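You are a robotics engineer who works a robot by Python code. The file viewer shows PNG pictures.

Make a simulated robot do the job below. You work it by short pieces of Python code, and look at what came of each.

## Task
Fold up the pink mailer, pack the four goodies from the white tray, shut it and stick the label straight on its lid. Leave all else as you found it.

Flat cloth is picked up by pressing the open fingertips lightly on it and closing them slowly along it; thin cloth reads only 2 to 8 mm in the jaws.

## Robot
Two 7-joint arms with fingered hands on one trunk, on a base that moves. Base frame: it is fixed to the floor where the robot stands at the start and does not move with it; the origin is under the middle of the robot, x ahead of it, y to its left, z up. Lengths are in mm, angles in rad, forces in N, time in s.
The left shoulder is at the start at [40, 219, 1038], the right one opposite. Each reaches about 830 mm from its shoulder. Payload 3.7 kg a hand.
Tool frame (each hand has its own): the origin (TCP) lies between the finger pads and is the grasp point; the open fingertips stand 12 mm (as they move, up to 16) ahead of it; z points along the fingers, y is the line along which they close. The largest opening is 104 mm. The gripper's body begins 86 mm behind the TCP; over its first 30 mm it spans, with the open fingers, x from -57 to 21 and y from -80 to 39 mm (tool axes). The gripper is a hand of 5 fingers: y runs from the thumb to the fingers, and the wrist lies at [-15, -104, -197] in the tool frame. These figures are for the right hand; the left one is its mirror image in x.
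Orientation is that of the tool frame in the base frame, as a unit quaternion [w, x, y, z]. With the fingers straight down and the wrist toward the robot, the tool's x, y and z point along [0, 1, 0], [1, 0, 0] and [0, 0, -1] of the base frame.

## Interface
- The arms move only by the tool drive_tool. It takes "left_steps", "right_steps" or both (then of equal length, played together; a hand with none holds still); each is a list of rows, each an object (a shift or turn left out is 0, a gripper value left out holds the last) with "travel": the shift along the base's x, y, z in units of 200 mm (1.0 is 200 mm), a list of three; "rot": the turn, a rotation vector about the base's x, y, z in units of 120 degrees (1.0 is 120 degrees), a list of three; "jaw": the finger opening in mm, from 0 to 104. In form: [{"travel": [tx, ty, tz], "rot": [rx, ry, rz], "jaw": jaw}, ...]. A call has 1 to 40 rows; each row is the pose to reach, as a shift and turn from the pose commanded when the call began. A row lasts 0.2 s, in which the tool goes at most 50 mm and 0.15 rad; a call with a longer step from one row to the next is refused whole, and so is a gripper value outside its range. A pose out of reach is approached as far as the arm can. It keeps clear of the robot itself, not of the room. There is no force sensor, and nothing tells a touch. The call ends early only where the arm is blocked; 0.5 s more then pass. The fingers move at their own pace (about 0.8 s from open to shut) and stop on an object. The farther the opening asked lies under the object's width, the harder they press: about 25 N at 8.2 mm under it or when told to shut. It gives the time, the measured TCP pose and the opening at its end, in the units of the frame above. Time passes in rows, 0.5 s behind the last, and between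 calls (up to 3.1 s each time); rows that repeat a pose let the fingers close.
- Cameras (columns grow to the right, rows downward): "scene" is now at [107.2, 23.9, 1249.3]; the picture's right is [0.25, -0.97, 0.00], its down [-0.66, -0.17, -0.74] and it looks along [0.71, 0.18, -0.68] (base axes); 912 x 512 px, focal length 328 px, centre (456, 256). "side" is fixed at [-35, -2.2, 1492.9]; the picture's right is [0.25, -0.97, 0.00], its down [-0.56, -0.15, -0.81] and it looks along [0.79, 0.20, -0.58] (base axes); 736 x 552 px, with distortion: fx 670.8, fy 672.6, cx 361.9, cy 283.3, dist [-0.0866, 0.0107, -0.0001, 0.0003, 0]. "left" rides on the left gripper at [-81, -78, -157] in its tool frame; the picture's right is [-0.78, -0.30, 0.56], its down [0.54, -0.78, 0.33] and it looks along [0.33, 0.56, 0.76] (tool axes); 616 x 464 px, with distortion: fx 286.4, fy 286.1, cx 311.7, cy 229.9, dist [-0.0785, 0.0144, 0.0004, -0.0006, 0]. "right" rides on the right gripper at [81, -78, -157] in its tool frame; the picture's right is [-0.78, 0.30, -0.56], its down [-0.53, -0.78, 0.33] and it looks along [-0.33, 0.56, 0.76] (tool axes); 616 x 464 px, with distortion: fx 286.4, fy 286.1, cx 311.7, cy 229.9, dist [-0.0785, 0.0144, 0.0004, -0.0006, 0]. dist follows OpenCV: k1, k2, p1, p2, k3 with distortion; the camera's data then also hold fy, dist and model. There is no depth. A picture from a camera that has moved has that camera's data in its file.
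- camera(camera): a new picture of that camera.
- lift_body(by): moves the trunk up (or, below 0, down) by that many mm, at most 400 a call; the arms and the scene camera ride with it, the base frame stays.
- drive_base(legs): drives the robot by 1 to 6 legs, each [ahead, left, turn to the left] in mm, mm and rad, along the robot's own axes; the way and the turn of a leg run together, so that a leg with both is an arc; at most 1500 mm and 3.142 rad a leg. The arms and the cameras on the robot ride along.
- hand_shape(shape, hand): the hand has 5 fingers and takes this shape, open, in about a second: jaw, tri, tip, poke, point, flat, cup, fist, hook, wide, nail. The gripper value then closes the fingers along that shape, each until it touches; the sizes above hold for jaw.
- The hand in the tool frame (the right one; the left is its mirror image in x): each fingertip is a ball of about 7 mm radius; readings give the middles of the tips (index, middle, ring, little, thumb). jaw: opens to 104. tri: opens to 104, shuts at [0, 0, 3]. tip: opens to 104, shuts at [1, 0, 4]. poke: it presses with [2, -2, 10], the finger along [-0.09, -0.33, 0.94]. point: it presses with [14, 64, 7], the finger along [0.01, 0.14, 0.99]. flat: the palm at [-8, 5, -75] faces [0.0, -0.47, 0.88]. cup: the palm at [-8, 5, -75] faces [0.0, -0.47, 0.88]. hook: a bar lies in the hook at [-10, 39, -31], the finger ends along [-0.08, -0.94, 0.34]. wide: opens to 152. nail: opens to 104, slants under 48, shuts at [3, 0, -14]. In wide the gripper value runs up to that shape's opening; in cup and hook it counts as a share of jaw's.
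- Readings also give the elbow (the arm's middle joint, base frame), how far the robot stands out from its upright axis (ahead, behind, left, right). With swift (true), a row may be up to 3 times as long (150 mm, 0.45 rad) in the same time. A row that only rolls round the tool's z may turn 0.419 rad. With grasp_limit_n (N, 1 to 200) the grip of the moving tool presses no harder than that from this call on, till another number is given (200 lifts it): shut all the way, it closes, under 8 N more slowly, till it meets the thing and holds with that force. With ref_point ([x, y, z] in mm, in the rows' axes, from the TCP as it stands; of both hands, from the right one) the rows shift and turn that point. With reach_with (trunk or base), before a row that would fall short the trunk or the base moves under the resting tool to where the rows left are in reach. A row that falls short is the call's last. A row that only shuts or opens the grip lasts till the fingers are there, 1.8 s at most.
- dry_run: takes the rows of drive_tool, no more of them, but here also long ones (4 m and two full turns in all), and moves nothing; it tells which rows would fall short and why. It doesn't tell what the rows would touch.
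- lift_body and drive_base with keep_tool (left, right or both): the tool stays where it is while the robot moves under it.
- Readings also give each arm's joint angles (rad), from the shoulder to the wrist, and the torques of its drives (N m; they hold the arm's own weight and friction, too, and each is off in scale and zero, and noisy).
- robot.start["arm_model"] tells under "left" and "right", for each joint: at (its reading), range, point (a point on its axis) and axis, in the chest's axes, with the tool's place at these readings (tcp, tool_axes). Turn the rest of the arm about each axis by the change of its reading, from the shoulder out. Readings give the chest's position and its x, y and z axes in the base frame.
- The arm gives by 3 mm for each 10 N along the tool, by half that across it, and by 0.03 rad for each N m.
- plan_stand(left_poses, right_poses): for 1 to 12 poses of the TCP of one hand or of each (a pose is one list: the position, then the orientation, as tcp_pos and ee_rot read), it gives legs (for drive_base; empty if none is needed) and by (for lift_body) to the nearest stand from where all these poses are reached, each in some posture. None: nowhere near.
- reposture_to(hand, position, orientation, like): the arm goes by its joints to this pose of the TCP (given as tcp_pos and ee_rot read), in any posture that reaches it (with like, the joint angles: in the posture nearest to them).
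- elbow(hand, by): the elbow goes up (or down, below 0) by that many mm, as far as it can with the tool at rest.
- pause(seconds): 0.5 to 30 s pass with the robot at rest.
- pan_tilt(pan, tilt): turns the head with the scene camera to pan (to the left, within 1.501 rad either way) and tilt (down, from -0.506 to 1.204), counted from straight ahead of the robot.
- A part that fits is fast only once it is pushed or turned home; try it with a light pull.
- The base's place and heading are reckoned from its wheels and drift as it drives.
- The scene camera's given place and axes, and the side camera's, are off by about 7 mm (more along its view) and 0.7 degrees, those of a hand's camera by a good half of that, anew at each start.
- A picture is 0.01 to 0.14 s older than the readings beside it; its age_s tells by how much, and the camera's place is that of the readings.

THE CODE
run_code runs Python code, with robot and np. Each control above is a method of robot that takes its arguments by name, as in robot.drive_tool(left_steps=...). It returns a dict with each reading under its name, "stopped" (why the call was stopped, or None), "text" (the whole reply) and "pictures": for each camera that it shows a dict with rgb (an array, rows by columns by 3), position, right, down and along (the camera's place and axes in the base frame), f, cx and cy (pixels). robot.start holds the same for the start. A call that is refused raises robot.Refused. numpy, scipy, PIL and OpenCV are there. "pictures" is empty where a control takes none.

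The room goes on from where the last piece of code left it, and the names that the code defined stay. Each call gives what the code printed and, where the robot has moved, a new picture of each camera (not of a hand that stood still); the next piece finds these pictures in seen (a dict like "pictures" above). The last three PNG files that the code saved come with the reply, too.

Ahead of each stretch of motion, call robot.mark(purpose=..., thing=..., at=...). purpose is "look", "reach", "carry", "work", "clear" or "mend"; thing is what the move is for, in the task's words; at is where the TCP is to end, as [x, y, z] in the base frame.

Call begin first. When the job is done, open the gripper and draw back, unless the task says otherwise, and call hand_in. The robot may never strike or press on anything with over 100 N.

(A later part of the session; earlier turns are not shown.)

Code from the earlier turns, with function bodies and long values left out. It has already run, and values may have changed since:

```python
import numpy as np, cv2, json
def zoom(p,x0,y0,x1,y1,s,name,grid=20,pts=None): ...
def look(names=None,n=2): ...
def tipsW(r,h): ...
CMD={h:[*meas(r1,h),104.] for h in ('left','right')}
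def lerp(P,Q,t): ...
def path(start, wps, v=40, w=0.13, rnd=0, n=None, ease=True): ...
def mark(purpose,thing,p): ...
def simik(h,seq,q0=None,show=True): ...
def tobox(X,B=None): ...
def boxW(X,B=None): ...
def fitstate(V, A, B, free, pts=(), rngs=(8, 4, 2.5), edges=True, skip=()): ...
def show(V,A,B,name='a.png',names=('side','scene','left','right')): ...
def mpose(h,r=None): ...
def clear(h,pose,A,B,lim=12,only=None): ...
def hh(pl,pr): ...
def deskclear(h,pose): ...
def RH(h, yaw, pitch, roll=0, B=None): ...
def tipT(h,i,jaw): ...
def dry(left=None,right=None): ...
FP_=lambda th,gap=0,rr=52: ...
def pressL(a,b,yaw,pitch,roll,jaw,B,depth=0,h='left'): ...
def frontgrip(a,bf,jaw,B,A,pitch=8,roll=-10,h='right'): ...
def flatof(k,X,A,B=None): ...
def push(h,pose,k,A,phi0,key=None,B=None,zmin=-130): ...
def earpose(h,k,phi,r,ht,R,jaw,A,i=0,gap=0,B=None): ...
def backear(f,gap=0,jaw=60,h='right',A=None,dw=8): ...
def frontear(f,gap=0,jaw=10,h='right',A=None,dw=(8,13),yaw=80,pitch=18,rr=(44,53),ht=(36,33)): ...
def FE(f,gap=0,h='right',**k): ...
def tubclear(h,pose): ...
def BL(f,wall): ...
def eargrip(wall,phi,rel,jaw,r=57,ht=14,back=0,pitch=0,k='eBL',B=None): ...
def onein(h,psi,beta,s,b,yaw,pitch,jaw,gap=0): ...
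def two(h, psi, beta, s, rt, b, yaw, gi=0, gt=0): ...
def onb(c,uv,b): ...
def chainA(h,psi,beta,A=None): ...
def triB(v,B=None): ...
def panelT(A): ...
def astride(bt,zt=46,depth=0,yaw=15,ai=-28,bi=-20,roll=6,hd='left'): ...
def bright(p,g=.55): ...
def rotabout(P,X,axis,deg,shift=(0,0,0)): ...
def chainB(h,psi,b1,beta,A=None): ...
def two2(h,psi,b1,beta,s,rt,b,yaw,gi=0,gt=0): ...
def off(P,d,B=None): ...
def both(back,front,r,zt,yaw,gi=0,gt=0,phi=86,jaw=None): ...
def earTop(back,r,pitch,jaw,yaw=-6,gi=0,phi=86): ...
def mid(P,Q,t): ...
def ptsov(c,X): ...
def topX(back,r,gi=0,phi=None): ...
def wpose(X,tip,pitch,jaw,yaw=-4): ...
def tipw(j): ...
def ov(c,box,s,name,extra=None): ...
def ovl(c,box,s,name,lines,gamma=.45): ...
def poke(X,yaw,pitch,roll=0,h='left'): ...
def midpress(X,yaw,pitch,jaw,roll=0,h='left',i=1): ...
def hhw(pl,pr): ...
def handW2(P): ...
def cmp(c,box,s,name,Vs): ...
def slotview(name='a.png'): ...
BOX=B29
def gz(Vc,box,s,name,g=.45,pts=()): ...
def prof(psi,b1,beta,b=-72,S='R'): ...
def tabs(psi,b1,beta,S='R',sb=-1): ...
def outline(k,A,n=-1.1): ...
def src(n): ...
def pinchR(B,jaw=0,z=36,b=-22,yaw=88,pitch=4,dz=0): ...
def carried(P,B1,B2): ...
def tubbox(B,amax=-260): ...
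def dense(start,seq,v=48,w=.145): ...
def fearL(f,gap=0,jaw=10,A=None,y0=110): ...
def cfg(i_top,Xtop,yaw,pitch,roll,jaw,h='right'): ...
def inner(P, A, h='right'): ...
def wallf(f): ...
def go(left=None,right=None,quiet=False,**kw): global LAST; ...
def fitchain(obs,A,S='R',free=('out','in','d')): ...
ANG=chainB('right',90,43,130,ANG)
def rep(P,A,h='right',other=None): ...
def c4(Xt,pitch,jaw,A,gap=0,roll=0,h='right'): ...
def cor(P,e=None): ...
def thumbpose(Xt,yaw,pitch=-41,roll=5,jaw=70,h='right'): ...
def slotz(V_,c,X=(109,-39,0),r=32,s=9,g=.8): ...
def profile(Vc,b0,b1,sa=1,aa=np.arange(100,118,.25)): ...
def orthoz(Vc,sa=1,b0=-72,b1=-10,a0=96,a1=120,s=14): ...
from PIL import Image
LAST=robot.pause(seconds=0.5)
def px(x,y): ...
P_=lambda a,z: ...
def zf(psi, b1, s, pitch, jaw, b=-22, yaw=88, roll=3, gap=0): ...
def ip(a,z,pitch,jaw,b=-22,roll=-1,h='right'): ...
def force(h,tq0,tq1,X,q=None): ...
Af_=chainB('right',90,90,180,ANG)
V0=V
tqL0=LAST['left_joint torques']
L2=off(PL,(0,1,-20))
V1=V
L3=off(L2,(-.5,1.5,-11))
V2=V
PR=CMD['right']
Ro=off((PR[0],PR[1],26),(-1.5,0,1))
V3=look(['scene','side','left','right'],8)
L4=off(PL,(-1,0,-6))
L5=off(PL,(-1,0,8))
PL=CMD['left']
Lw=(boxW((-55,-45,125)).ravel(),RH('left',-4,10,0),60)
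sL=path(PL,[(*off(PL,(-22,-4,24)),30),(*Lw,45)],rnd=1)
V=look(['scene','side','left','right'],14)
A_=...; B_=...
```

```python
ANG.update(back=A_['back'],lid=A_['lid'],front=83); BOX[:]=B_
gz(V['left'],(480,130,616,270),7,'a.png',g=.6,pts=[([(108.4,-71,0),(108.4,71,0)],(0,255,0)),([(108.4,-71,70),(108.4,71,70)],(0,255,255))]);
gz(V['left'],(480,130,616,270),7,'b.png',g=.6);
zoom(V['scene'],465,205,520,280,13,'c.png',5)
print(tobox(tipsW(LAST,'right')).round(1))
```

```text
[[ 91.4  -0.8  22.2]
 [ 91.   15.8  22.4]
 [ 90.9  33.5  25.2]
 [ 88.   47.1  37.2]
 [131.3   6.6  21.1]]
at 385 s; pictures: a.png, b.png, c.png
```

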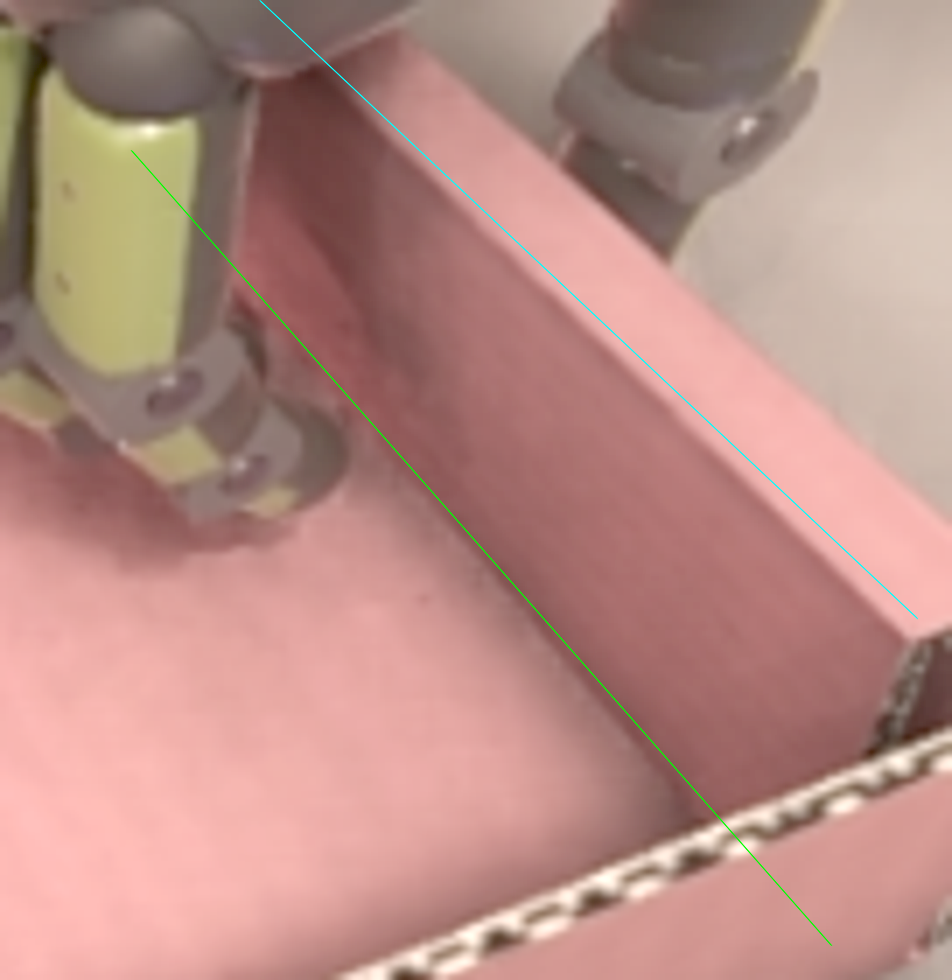

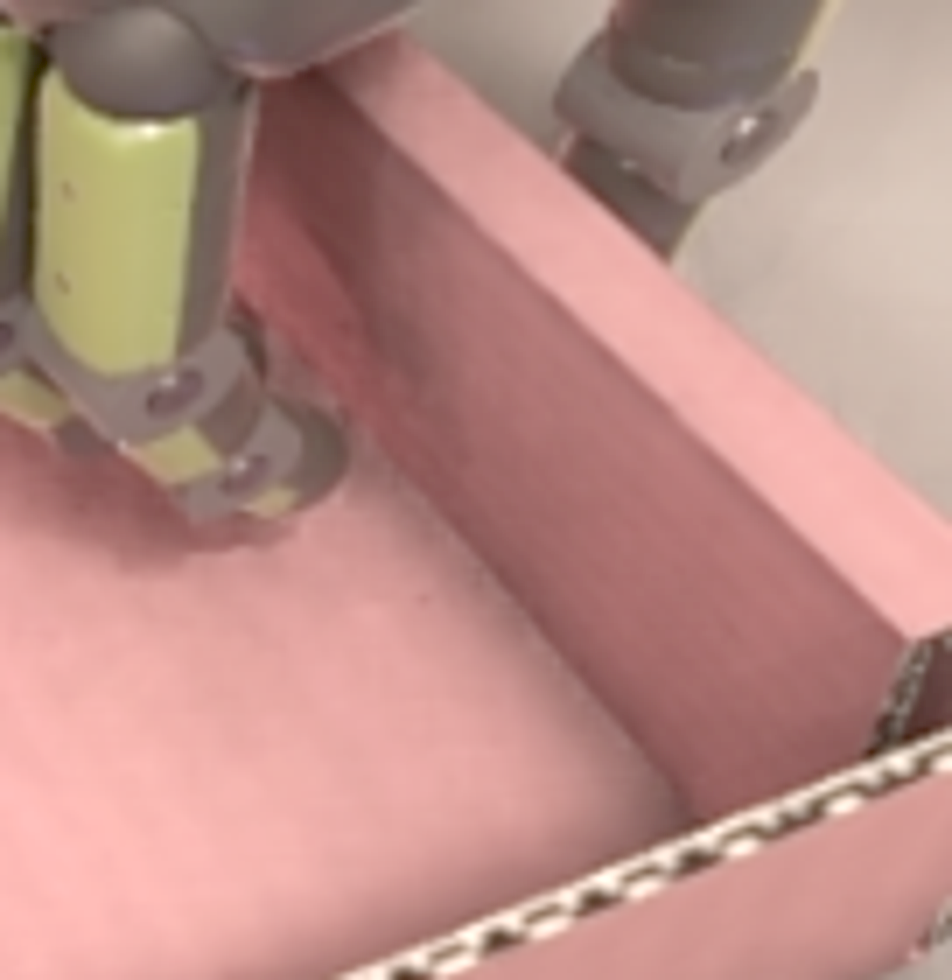

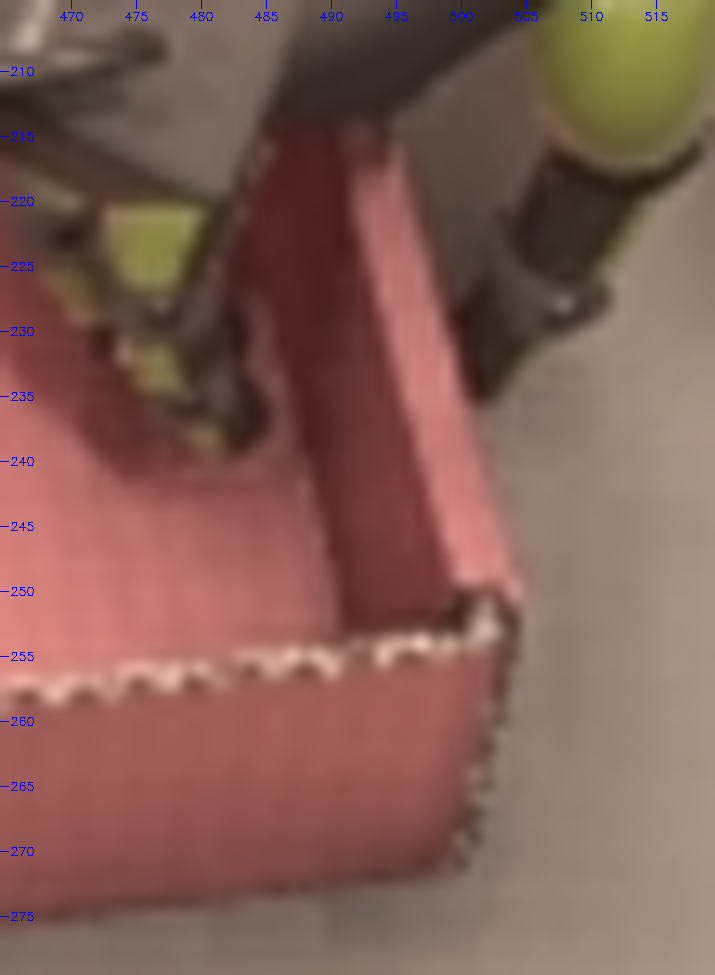

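```python
ANG.update(outR=90,inR=180,dR=0,eFR=91,eBR=91); ANG['dL']=0
BT=[np.array([-5.,106.,0]),24.,0.]
PR=CMD['right']; PL=CMD['left']
Gf=frontgrip(42,120,34,BOX,ANG,pitch=7,roll=-6)
U1=off((PR[0],PR[1],28),(1,-4,66))
G1=(boxW((55,-76,112)).ravel(),lerp(PR,Gf,.93)[1],36)
Um=(boxW((92,-40,122)).ravel(),lerp(PR,Gf,.45)[1],32)
sR=path(PR,[(*U1,24),(*Um,40),(*G1,40),(*Gf,22)],rnd=1,w=.145)
B0=list(BOX); BOX[:]=BT
st1=[(0,0,-52,62,68,104),(7,5,-52,63,68,104),(15,9,-51,64,68,100),(26,12,-49,66,68,92),(38,14,-45,69,68,82),(50,16,-40,72,68,70),(62,18,-35,75,68,62),(75,19,-31,78,68,60),(84,23,-27,82,68,58)]
F1=[onein('left',psi,be,39,b,yw,pit,jw) for psi,be,b,yw,pit,jw in st1]
BOX[:]=B0
print([f[0].round(0) for f in F1[:2]],deskclear('left',F1[0]))
S0=(F1[0][0]+[0,0,-6],F1[0][1],104); Sout=(S0[0]+[-22,-45,-4],S0[1],104)
Lm=(np.array([-190,-45,100.]),lerp(PL,S0,.35)[1],80); Lm2=(np.array([-262,-100,15.]),lerp(PL,S0,.85)[1],100)
sL=path(PL,[(*Lm,45),(*Lm2,45),(*Sout,35)],rnd=2,w=.145)
print(len(sR),len(sL))
n=max(len(sR),len(sL)); f=lambda s,i:s[min(i,len(s)-1)]
for i in range(n): print(i,clear('right',f(sR,i),ANG,BOX,7),'|',clear('left',f(sL,i),ANG,BOX,14),deskclear('left',f(sL,i))[0],round(hh(f(sL,i),f(sR,i))))
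o=simik('right',sR+[carried(Gf,BOX,BT)]); o=simik('left',sL+[S0]+F1)
print([np.round(x[4][3]).tolist() for x in o[::3]])
dry(left=sL,right=sR)
```

```text
[array([-216.,  -52.,  -79.]), array([-218.,  -53.,  -54.])] (11.2, (27, 59, 0))
16 12
0 {} | {} 104.7 129
1 {} | {} 98.8 154
2 {} | {} 97.3 182
3 {} | {} 97.5 206
4 {} | {} 98.1 227
5 {} | {} 91.9 246
6 {} | {} 84.8 263
7 {} | {} 75.6 278
8 {} | {} 64.1 291
9 {} | {} 55.5 292
10 {} | {} 55.4 293
11 {} | {} 56.2 290
12 {} | {} 56.2 272
13 {} | {} 56.2 258
14 {} | {} 56.2 246
15 {} | {} 56.2 241
right max err 0.0 0.000 min margin 0.34 at row 12 [ 1.02  0.54 -1.22  2.18  0.5  -1.5   1.2 ] end [ 0.99  0.77 -1.3   2.08  0.59 -1.06  0.98]
left max err 61.5 0.142 min margin 0.02 at row 2 [ 1.02  1.01 -1.57  2.49 -0.06 -1.56  1.65] end [ 1.39  0.91 -2.39  1.77 -1.9  -1.16  2.98]
[[-387.0, -112.0, 250.0], [-517.0, -276.0, 263.0], [-537.0, -346.0, 294.0], [-510.0, -327.0, 213.0], [-468.0, -285.0, 159.0], [-496.0, -286.0, 203.0], [-510.0, -268.0, 250.0], [-466.0, -168.0, 293.0]]
16 rows: left hand would fall short: row 3, 4, 5, 6, 7, 8, 9, 10, 11, 12 (row 3: joint 4 at its end (1 is at the shoulder); short by 30.0 mm and 0.105 rad; another posture of the arm reaches the last pose; with reach_with the robot looks for a place from which the rows are in reach)
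at 385 s; pictures: scene, side
```

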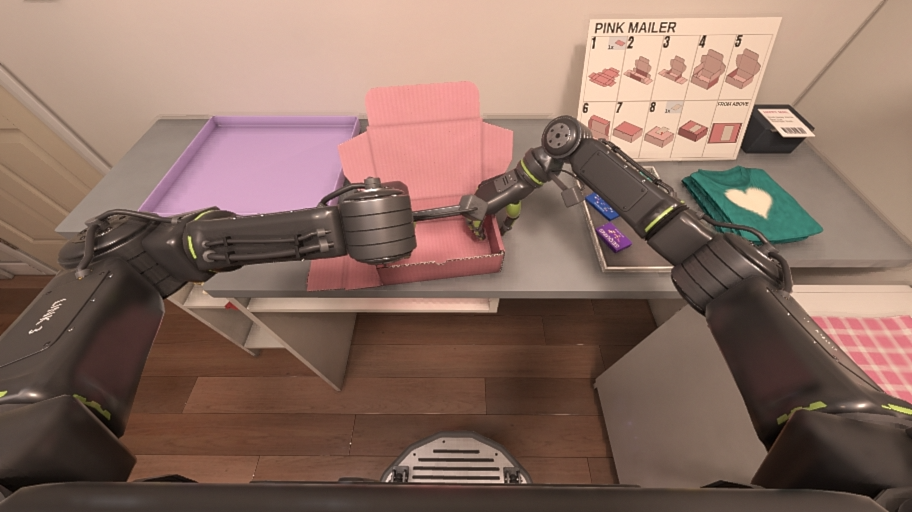

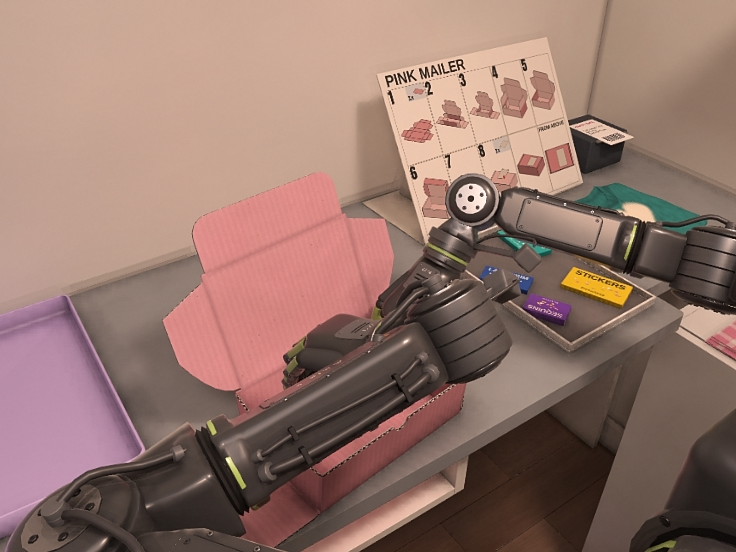

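```python
B00=[np.zeros(3),0.,0.]
def WP(h,p,yaw,pitch,jaw,roll=0): return (np.array(p,float),RH(h,yaw,pitch,roll,B=B00),jaw)
Sout=(S0[0]+[-26,-34,0],S0[1],104)
Lm0=WP('left',(-140,55,128),20,14,65); Lm=WP('left',(-225,25,100),42,28,80); Lm2=WP('left',(-290,-62,22),45,54,100)
sL=path(PL,[(*Lm0,45),(*Lm,45),(*Lm2,45),(*Sout,40)],rnd=2,w=.145)
print(len(sL))
n=max(len(sR),len(sL)); f=lambda s,i:s[min(i,len(s)-1)]
for i in range(n): print(i,clear('left',f(sL,i),ANG,BOX,14),clear('left',f(sL,i),ANG,BT,14),deskclear('left',f(sL,i))[0],tubclear('left',f(sL,i)),round(hh(f(sL,i),f(sR,i))))
o=simik('left',sL+[S0]+F1)
for x in o[::2]: print(x[3].round(2),np.round(x[4][3]))
dry(left=sL+[S0]+F1)
```

```text
14
0 {} {} 110.2 169 117
1 {} {} 110.3 160 114
2 {} {} 109.6 151 115
3 {} {} 107.7 142 121
4 {} {} 101.6 133 135
5 {} {} 91.5 122 154
6 {} {} 76.0 115 179
7 {} {} 55.3 117 207
8 {} {} 44.9 131 237
9 {} {} 59.0 154 260
10 {} {} 49.5 175 276
11 {} {} 34.2 191 276
12 {} {'inL': (12.0, (-6, 59, 4))} 39.4 203 268
13 {} {} 45.2 209 257
14 {} {} 45.2 209 245
15 {} {} 45.2 209 240
left max err 0.0 0.000 min margin 0.18 at row 0 [ 1.24  0.58 -1.39  2.23  0.5  -1.83  1.59] end [ 0.19  0.9  -0.72  1.77  0.13  0.64  0.69]
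[ 1.24  0.58 -1.39  2.23  0.5  -1.83  1.59] [-380. -105.  258.]
[ 1.26  0.82 -1.42  2.3   0.52 -1.43  1.35] [-443. -148.  277.]
[ 1.2   1.1  -1.4   2.31  0.56 -0.95  1.06] [-497. -216.  288.]
[ 1.06  1.4  -1.43  2.24  0.58 -0.32  0.78] [-533. -302.  310.]
[-0.56  1.38 -0.06  2.08  0.4   0.29  0.63] [-535. -383.  283.]
[-0.59  1.11 -0.2   1.8   0.29  0.77  0.46] [-506. -432.  213.]
[-0.42  0.8  -0.39  1.48  0.2   1.04  0.34] [-446. -445.  130.]
[-0.29  0.68 -0.46  1.38  0.16  1.03  0.32] [-416. -422.   97.]
[-0.33  0.75 -0.44  1.52  0.2   0.97  0.32] [-435. -429.  115.]
[-0.35  0.86 -0.4   1.73  0.26  0.83  0.34] [-460. -424.  140.]
[-0.21  0.94 -0.46  1.84  0.25  0.71  0.45] [-476. -390.  152.]
[ 0.05  0.92 -0.62  1.83  0.18  0.62  0.6 ] [-470. -342.  145.]
24 rows: every row is in reach
at 385 s; pictures: scene, side
```

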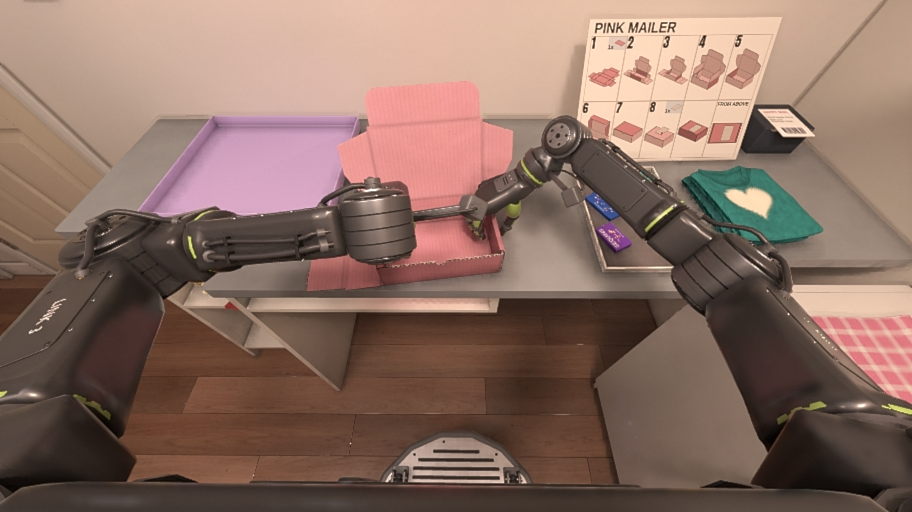

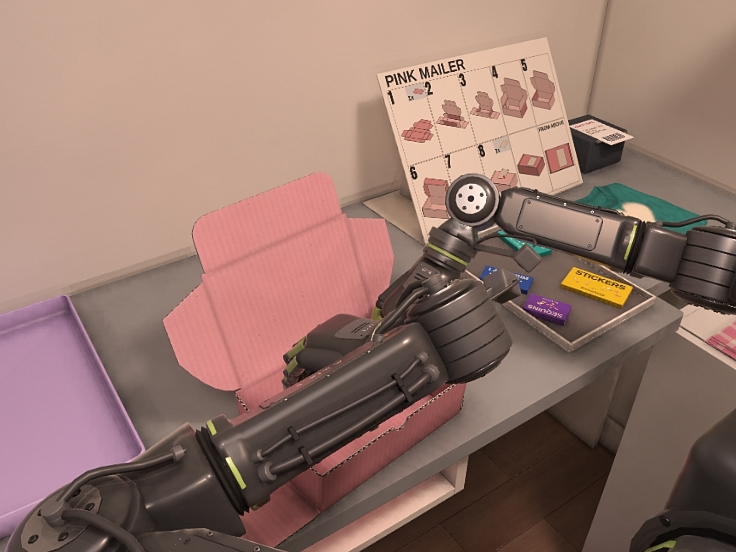

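```python
mark('reach','pink mailer: its front wall, to turn it',Gf[0])
go(left=sL,right=sR)
V=look(['scene','side','left','right'],8)
A_,B_=fitstate(V,ANG,BOX,['front','back','lid','x','y','yaw'],skip=('eFR','eBR','eBL','spR','inR','outR','eFL'),rngs=(8,4,2.5))
print(tobox(tipsW(LAST,'right'),B_).round(1))
show(V,A_,B_,'a.png')
```

```text
left p [-242.5  -88.1  -86.2] err [-0.9 -1.7 -1.5] rot err [ 0.1 -0.2 -0.1] gap 103.6 q [-0.43  0.57 -0.19  1.37 -0.1   1.12  0.5 ]
   tips [[-6.1, 57.7, 2.8], [11.5, 59.1, 3.9], [26.9, 58.7, 1.8], [42.4, 54.7, -17.1], [-0.3, -58.8, 1.9]] tq [-0.03, 5.54, 2.6, 4.16, 0.57, 0.98, 0.04]
right p [ 9.9 27.4 46.6] err [0.2 2.  1.5] rot err [ 0.2 -0.1 -0.2] gap 34.5 q [ 0.79  0.46 -1.17  2.11  0.26 -1.53  1.2 ]
   tips [[6.1, 25.4, 3.9], [-11.5, 24.0, 3.5], [-28.8, 25.0, 1.1], [-41.9, 27.2, -11.8], [0.4, -24.9, 2.7]] tq [13.47, 0.48, 2.78, 3.12, -1.05, 0.74, -0.05]
t 390.5 stopped None chest [211.5, -248.9, 1207.4]
fit {'front': 82.9, 'back': 84.3, 'lid': -15.8, 'x': -43.6, 'y': 99.7, 'yaw': 7.6} {'dustR': 81, 'tuck': 138, 'inL': 59, 'dustL': 40, 'front': 48} pts 
[[  36.9  -53.1   46.6]
 [  54.5  -54.3   45. ]
 [  71.9  -53.3   45.7]
 [  86.3  -52.6   57.4]
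 [  42.8 -103.    40.8]]
at 390 s; pictures: scene, right, left, side, a.png
```

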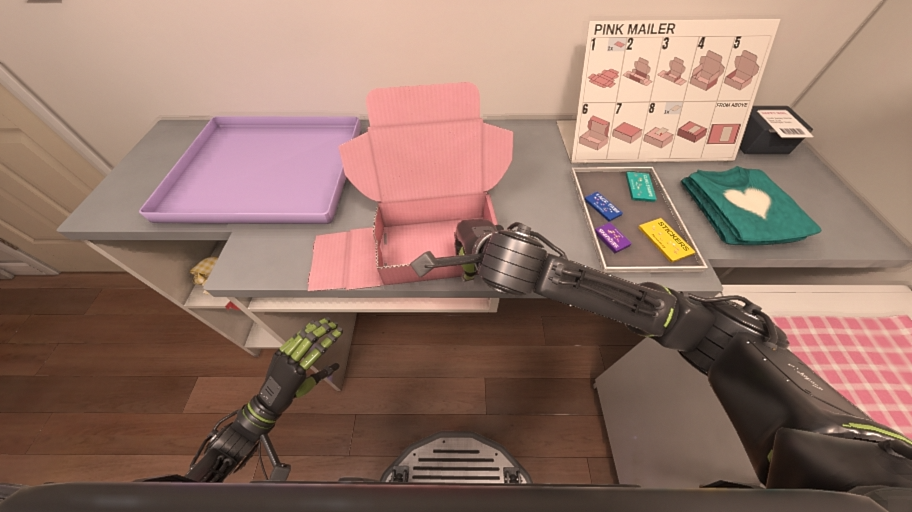

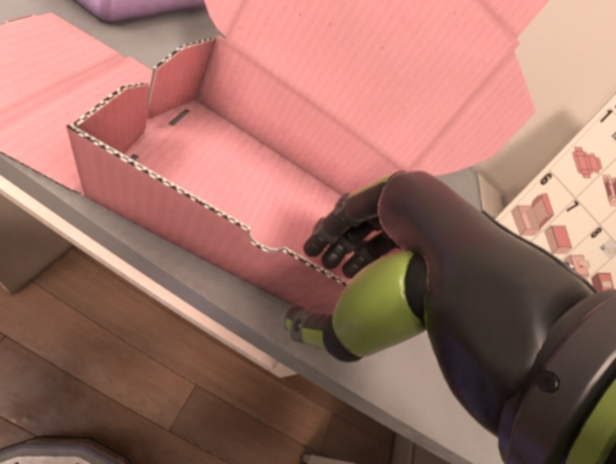

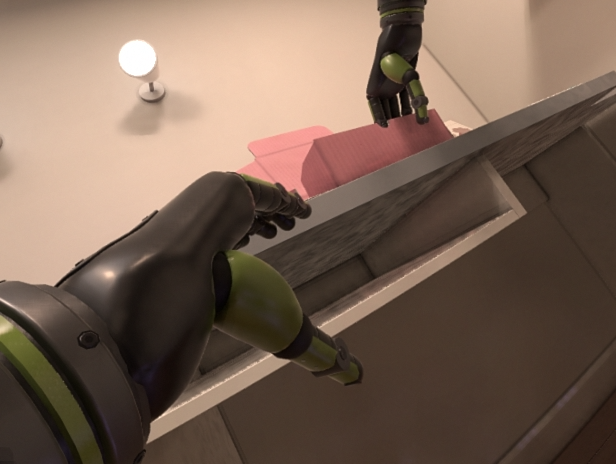

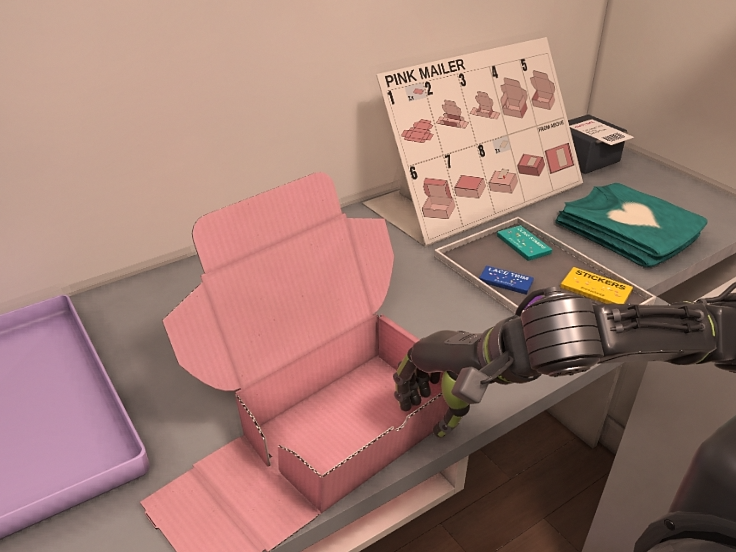

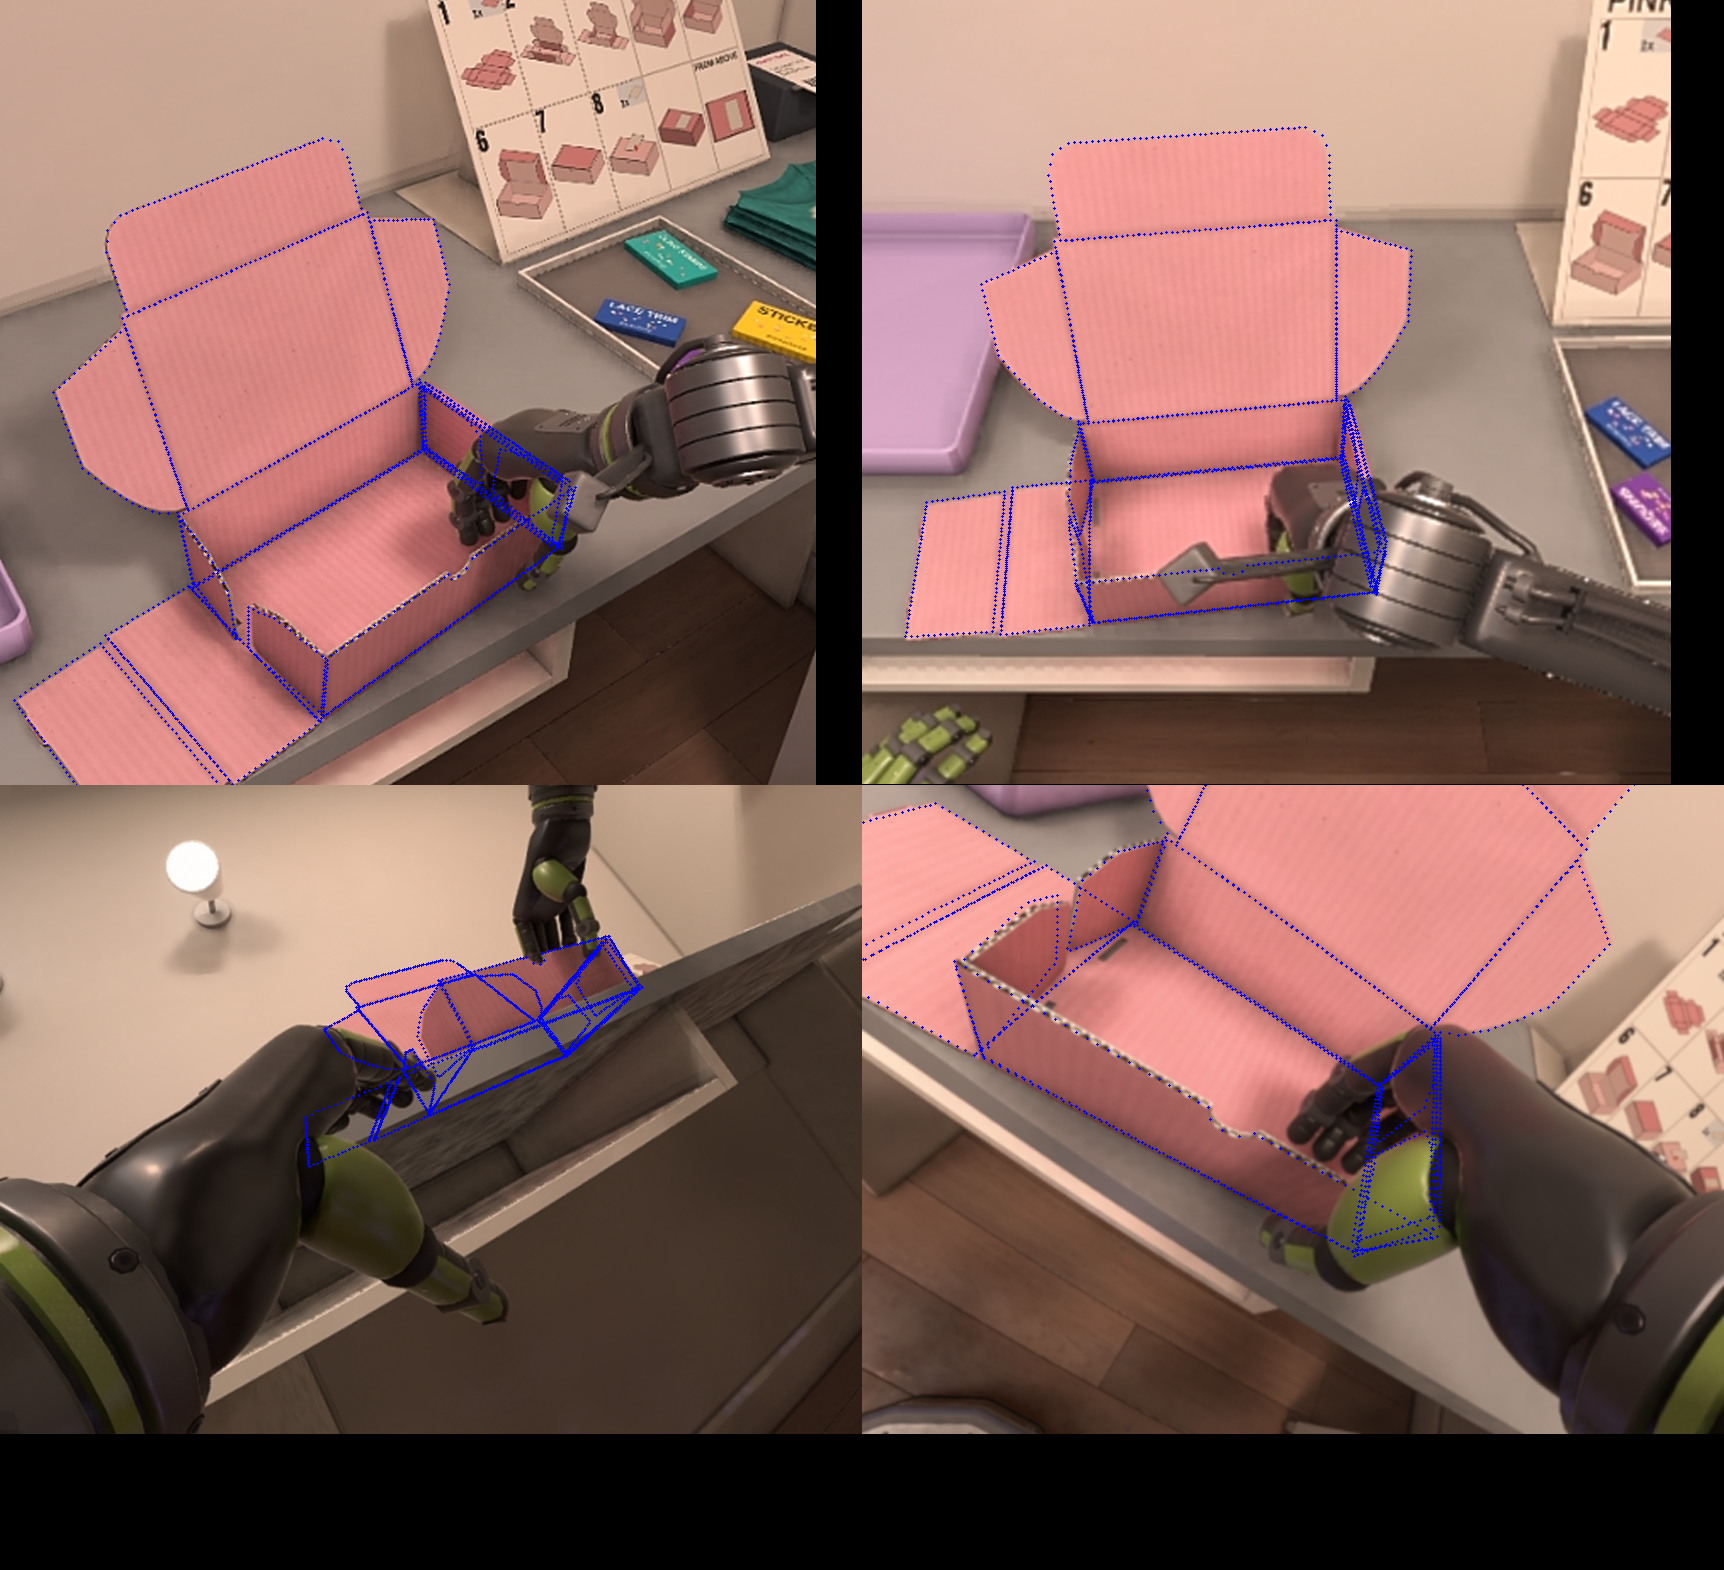

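```python
ANG.update(A_); BOX[:]=B_
PR=CMD['right']; Gc=(PR[0]+[0,-.7,0],PR[1],0)
ts=np.linspace(0,1,6)
Bs=[[BOX[0]+(BT[0]-BOX[0])*t,BOX[1]+(BT[1]-BOX[1])*t,0.] for t in ts]
ML=mpose('left'); ML=(ML[0],ML[1],104)
print([tubbox(B) for B in Bs],[clear('left',ML,ANG,B,20) for B in Bs])
sR=path(Gc,[carried(Gc,BOX,B) for B in Bs[1:]],w=.07,v=14)
mark('reach','pink mailer: its front wall, to turn it',Gc[0])
go(right=[Gc,Gc],grasp_limit_n=20,quiet=True); print(LAST['right_finger_gap'],tobox(tipsW(LAST,'right')).round(1))
mark('carry','pink mailer: turn it for the left side',sR[-1][0])
go(right=sR)
V=look(['scene','side','left','right'],8)
A_,B_=fitstate(V,ANG,BT,['front','back','lid','x','y','yaw'],skip=('eFR','eBR','eBL','spR','inR','outR','eFL'),rngs=(10,6,4,2.5))
show(V,A_,B_,'a.png')
```

```text
[16, 28, 41, 55, 68, 82] [{}, {}, {}, {}, {}, {}]
0.0 [[ 34.4 -78.2  45.9]
 [ 54.8 -76.4  44.9]
 [ 72.3 -78.3  46.5]
 [ 86.3 -80.9  55.6]
 [ 41.3 -89.4  43.9]]
left p [-243.1  -88.8  -86.7] err [-1.6 -2.4 -2. ] rot err [ 0.1 -0.1  0.1] gap 103.6 q [-0.44  0.57 -0.19  1.37 -0.1   1.12  0.5 ]
   tips [[-6.1, 57.7, 2.8], [11.5, 59.1, 3.9], [26.9, 58.7, 1.8], [42.4, 54.7, -17.1], [-0.3, -58.8, 1.9]] tq [0.02, 5.04, 2.58, 4.0, 0.48, 0.99, 0.02]
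right p [68.6 49.3 46.2] err [1.3 0.2 1.1] rot err [ 0.1  0.2 -0.2] gap 0.0 q [ 0.82  0.74 -1.1   2.08  0.6  -1.13  0.84]
   tips [[2.5, 5.0, 3.9], [-11.5, 4.9, 2.5], [-28.8, 2.6, -0.2], [-41.7, 1.3, -12.6], [-0.9, -7.2, 1.9]] tq [14.37, 2.83, 3.37, 2.78, -0.65, 0.86, 0.04]
t 395.0 stopped None chest [212.0, -249.4, 1207.4]
fit {'front': 83.9, 'back': 83.9, 'lid': -16.1, 'x': 8.0, 'y': 112.3, 'yaw': 15.3} {'dustR': 81, 'tuck': 139, 'inL': 68, 'dustL': 80, 'front': 54} pts
at 395 s; pictures: scene, right, side, a.png
```

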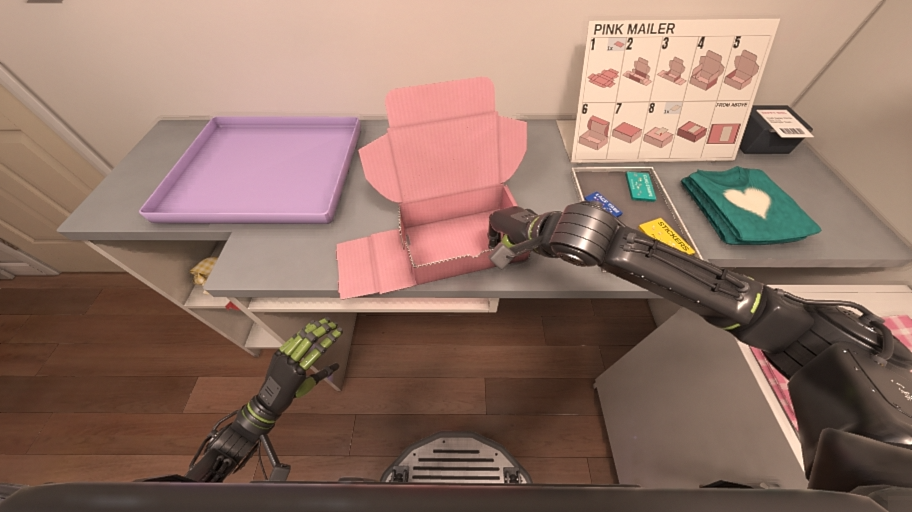

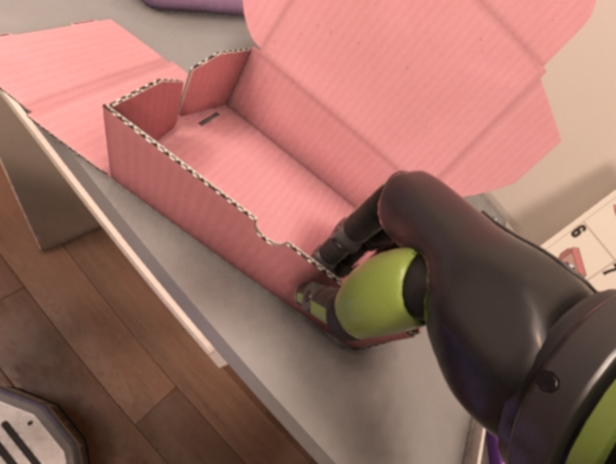

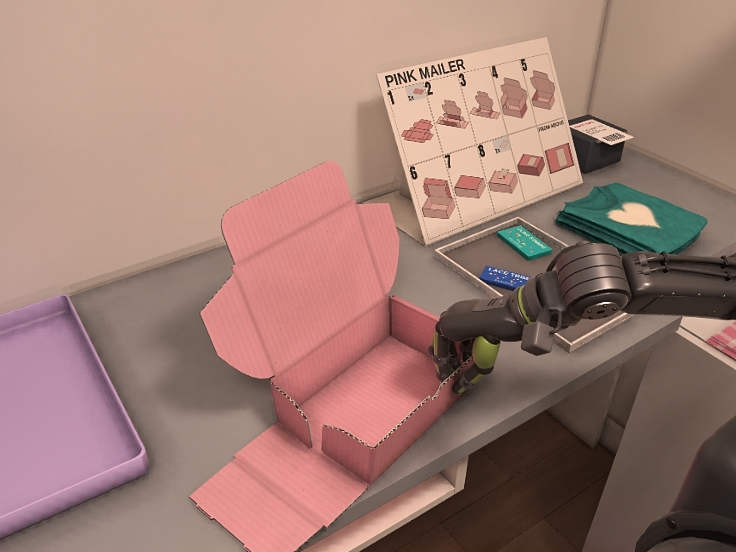

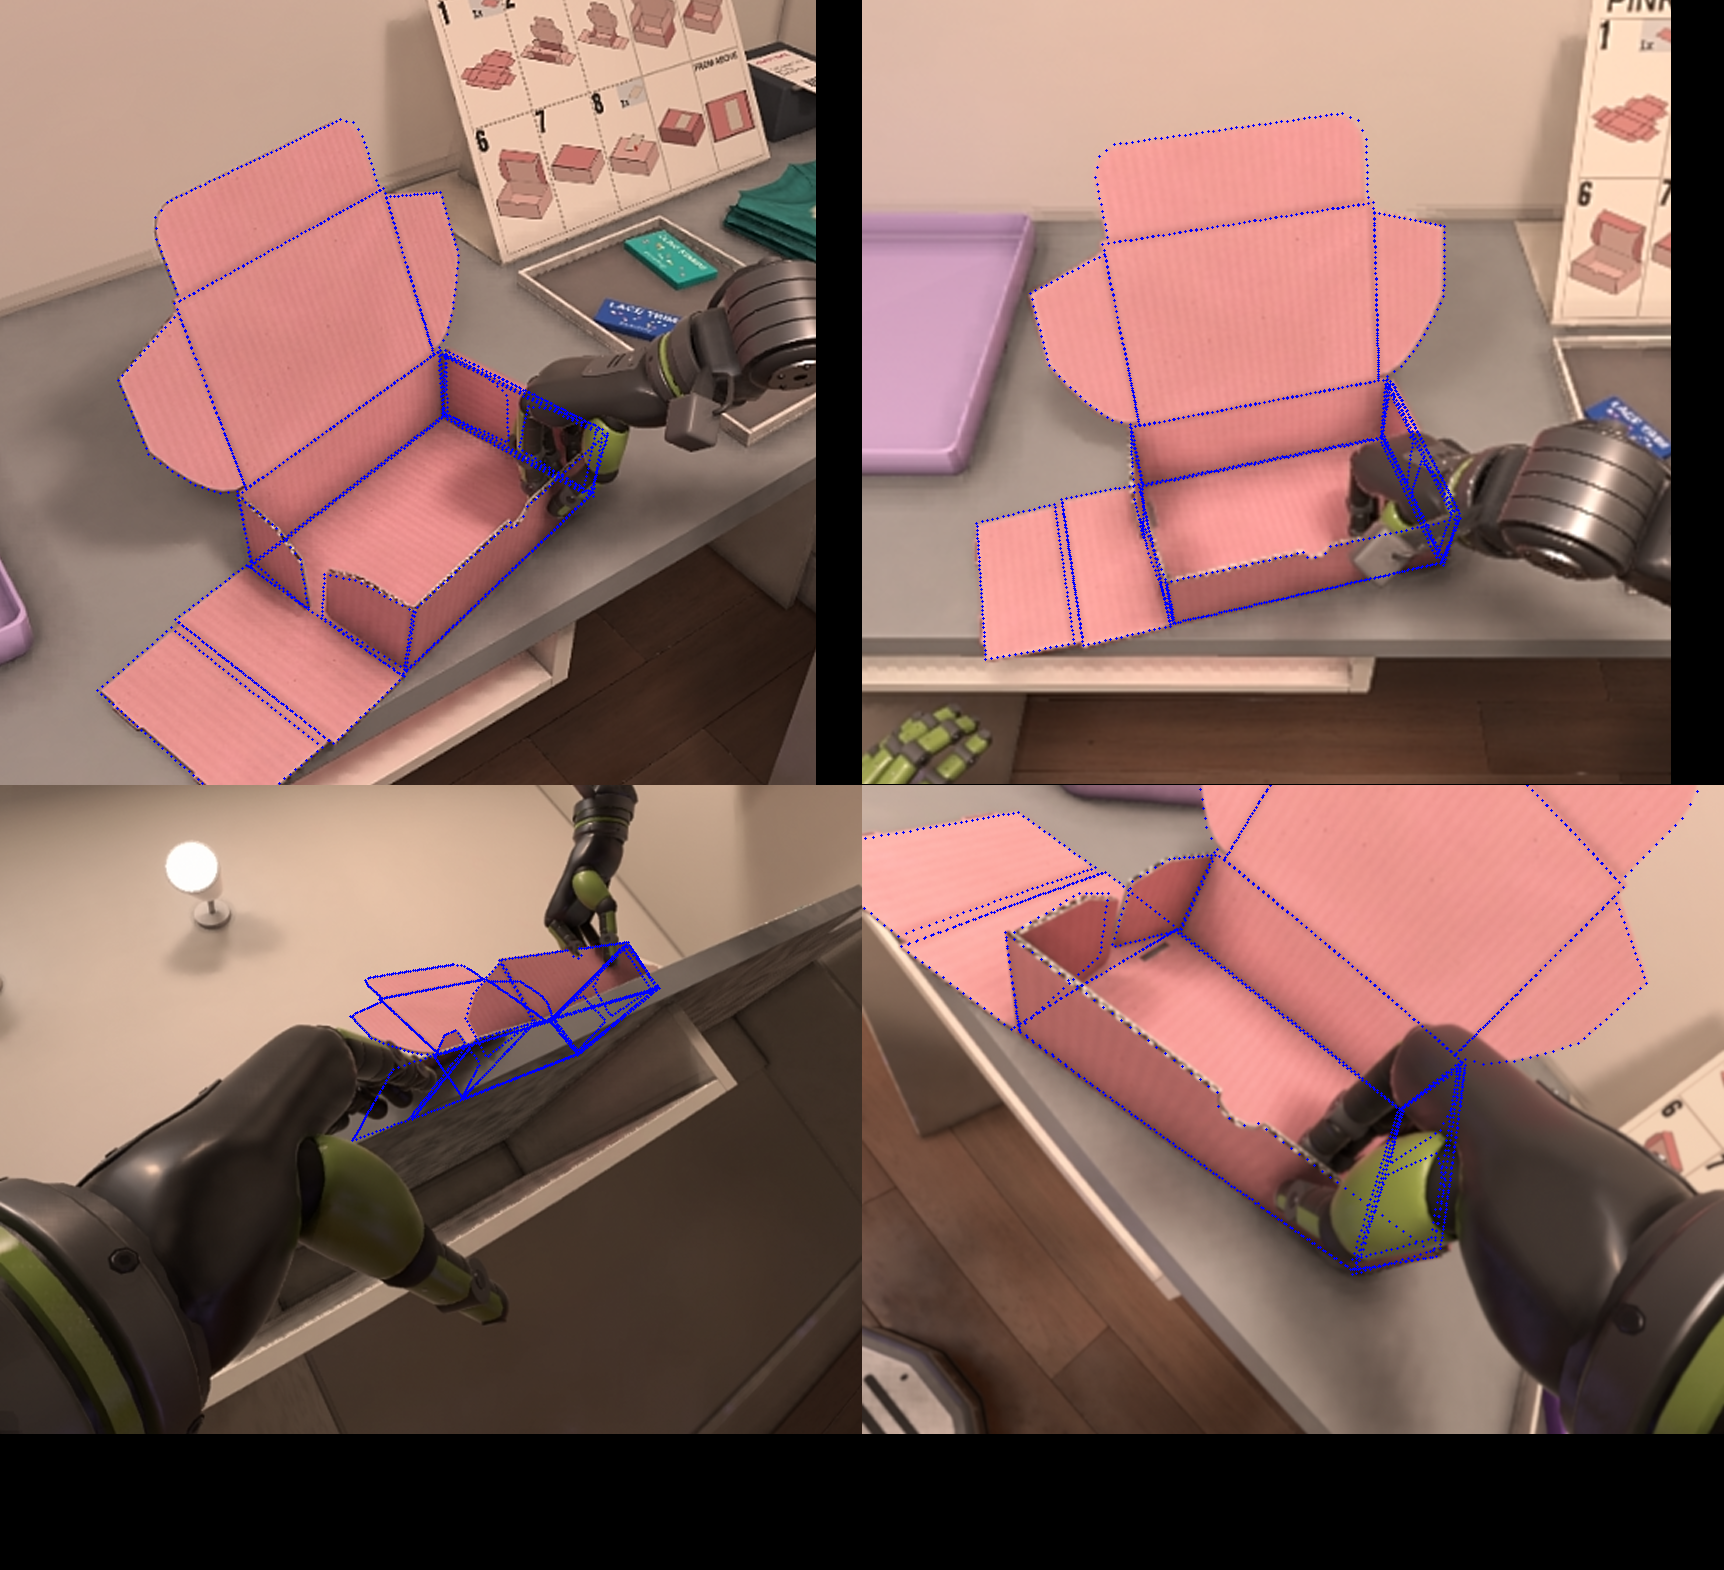

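```python
ANG.update(A_); BOX[:]=B_
PR=CMD['right']
BT2=[np.array([-5.,106.,0]),24.8,0.]
sR=path(PR,[carried(PR,BOX,BT2)],w=.06,v=14)
o=simik('right',sR)
mark('carry','pink mailer: turn it for the left side',sR[-1][0])
go(right=sR)
V=look(['scene','side','left','right'],8)
A_,B_=fitstate(V,ANG,BT,['front','back','lid','x','y','yaw'],skip=('eFR','eBR','eBL','spR','inR','outR','eFL'),rngs=(10,6,4,2.5))
ANG.update(A_); BOX[:]=B_
print(tobox(tipsW(LAST,'right')).round(1))
FPd,hs=pressL(36,-11,62,-2,2,88,BOX,h='right'); print(hs,[tobox(FPd[0]+FPd[1]@tipT('right',i,88)).round(0).tolist() for i in range(5)],clear('right',FPd,ANG,BOX,15))
for yaw in (0,15,30):
    Q,hs=pressL(35,-8,yaw,0,-3,70,BOX,h='right'); print(yaw,hs,[tobox(Q[0]+Q[1]@tipT('right',i,70)).round(0).tolist() for i in range(5)],clear('right',Q,ANG,BOX,15)); o=simik('right',[Q])
```

```text
right max err 0.0 0.000 min margin 0.45 at row 0 [ 0.83  0.73 -1.11  2.06  0.62 -1.11  0.8 ] end [ 0.87  0.75 -1.13  2.    0.76 -1.    0.62]
left p [-243.3  -88.7  -86.8] err [-1.7 -2.3 -2.1] rot err [ 0.1 -0.1  0.1] gap 103.6 q [-0.44  0.57 -0.19  1.37 -0.1   1.12  0.5 ]
   tips [[-6.1, 57.7, 2.8], [11.5, 59.1, 3.9], [26.9, 58.7, 1.8], [42.4, 54.7, -17.1], [-0.3, -58.8, 1.9]] tq [0.32, 5.21, 2.38, 3.92, 0.47, 1.04, 0.04]
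right p [66.1 53.8 46.4] err [2.1 0.2 1.3] rot err [-0.1 -0.  -0.3] gap 0.0 q [ 0.87  0.76 -1.12  2.01  0.77 -1.    0.62]
   tips [[3.3, 6.7, 3.7], [-11.2, 2.6, 4.0], [-26.2, 0.0, -1.0], [-41.7, 1.3, -12.6], [0.5, -7.9, 3.0]] tq [14.14, 1.98, 3.11, 2.53, -0.47, 1.19, -0.01]
t 396.0 stopped None chest [211.4, -248.2, 1208.6]
fit {'front': 83.7, 'back': 84.3, 'lid': -16.5, 'x': 0.6, 'y': 113.7, 'yaw': 18.8} {'front': 46, 'dustR': 81, 'tuck': 139, 'inL': 62, 'dustL': 72} pts 
[[ 37.3 -71.9  43.9]
 [ 52.2 -72.   41.6]
 [ 67.9 -70.9  44.6]
 [ 84.  -66.6  54.6]
 [ 43.8 -85.2  42.5]]
[ 0.   0.6  5.1 17.6  4.8] [[-12.0, 8.0, 8.0], [-4.0, 23.0, 8.0], [4.0, 37.0, 13.0], [9.0, 52.0, 25.0], [81.0, -35.0, 12.0]] {'base': (0.1, (6, 51, 4))}
0 [ 0.9  0.   3.2 14.3  1.6] [[29.0, 34.0, 8.0], [46.0, 34.0, 8.0], [62.0, 34.0, 11.0], [79.0, 36.0, 22.0], [35.0, -50.0, 9.0]] {'base': (0.1, (-11, 43, 4)), 'front': (10.9, (0, -48, -17)), 'spR': (13.0, (-47, 18, -61)), 'inR': (13.2, (-47, 18, -61))}
right max err 0.0 0.000 min margin 0.81 at row 0 [ 0.93  0.46 -1.16  1.68  0.61 -1.2   0.79] end [ 0.93  0.46 -1.16  1.68  0.61 -1.2   0.79]
15 [ 0.9  0.   3.2 14.3  1.6] [[18.0, 31.0, 8.0], [35.0, 35.0, 8.0], [50.0, 40.0, 11.0], [66.0, 46.0, 22.0], [46.0, -49.0, 9.0]] {'base': (0.1, (-11, 43, 4)), 'front': (12.8, (0, -48, -17))}
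right max err 0.0 0.000 min margin 0.89 at row 0 [ 0.98  0.51 -1.19  1.63  0.83 -1.05  0.48] end [ 0.98  0.51 -1.19  1.63  0.83 -1.05  0.48]
30 [ 0.9  0.   3.2 14.3  1.6] [[9.0, 25.0, 8.0], [23.0, 34.0, 8.0], [37.0, 42.0, 11.0], [51.0, 52.0, 22.0], [56.0, -44.0, 9.0]] {'base': (0.1, (-11, 43, 4))}
right max err 0.0 0.000 min margin 0.92 at row 0 [ 1.04  0.52 -1.24  1.54  1.11 -0.95  0.1 ] end [ 1.04  0.52 -1.24  1.54  1.11 -0.95  0.1 ]
at 396 s; pictures: scene, right, side
```

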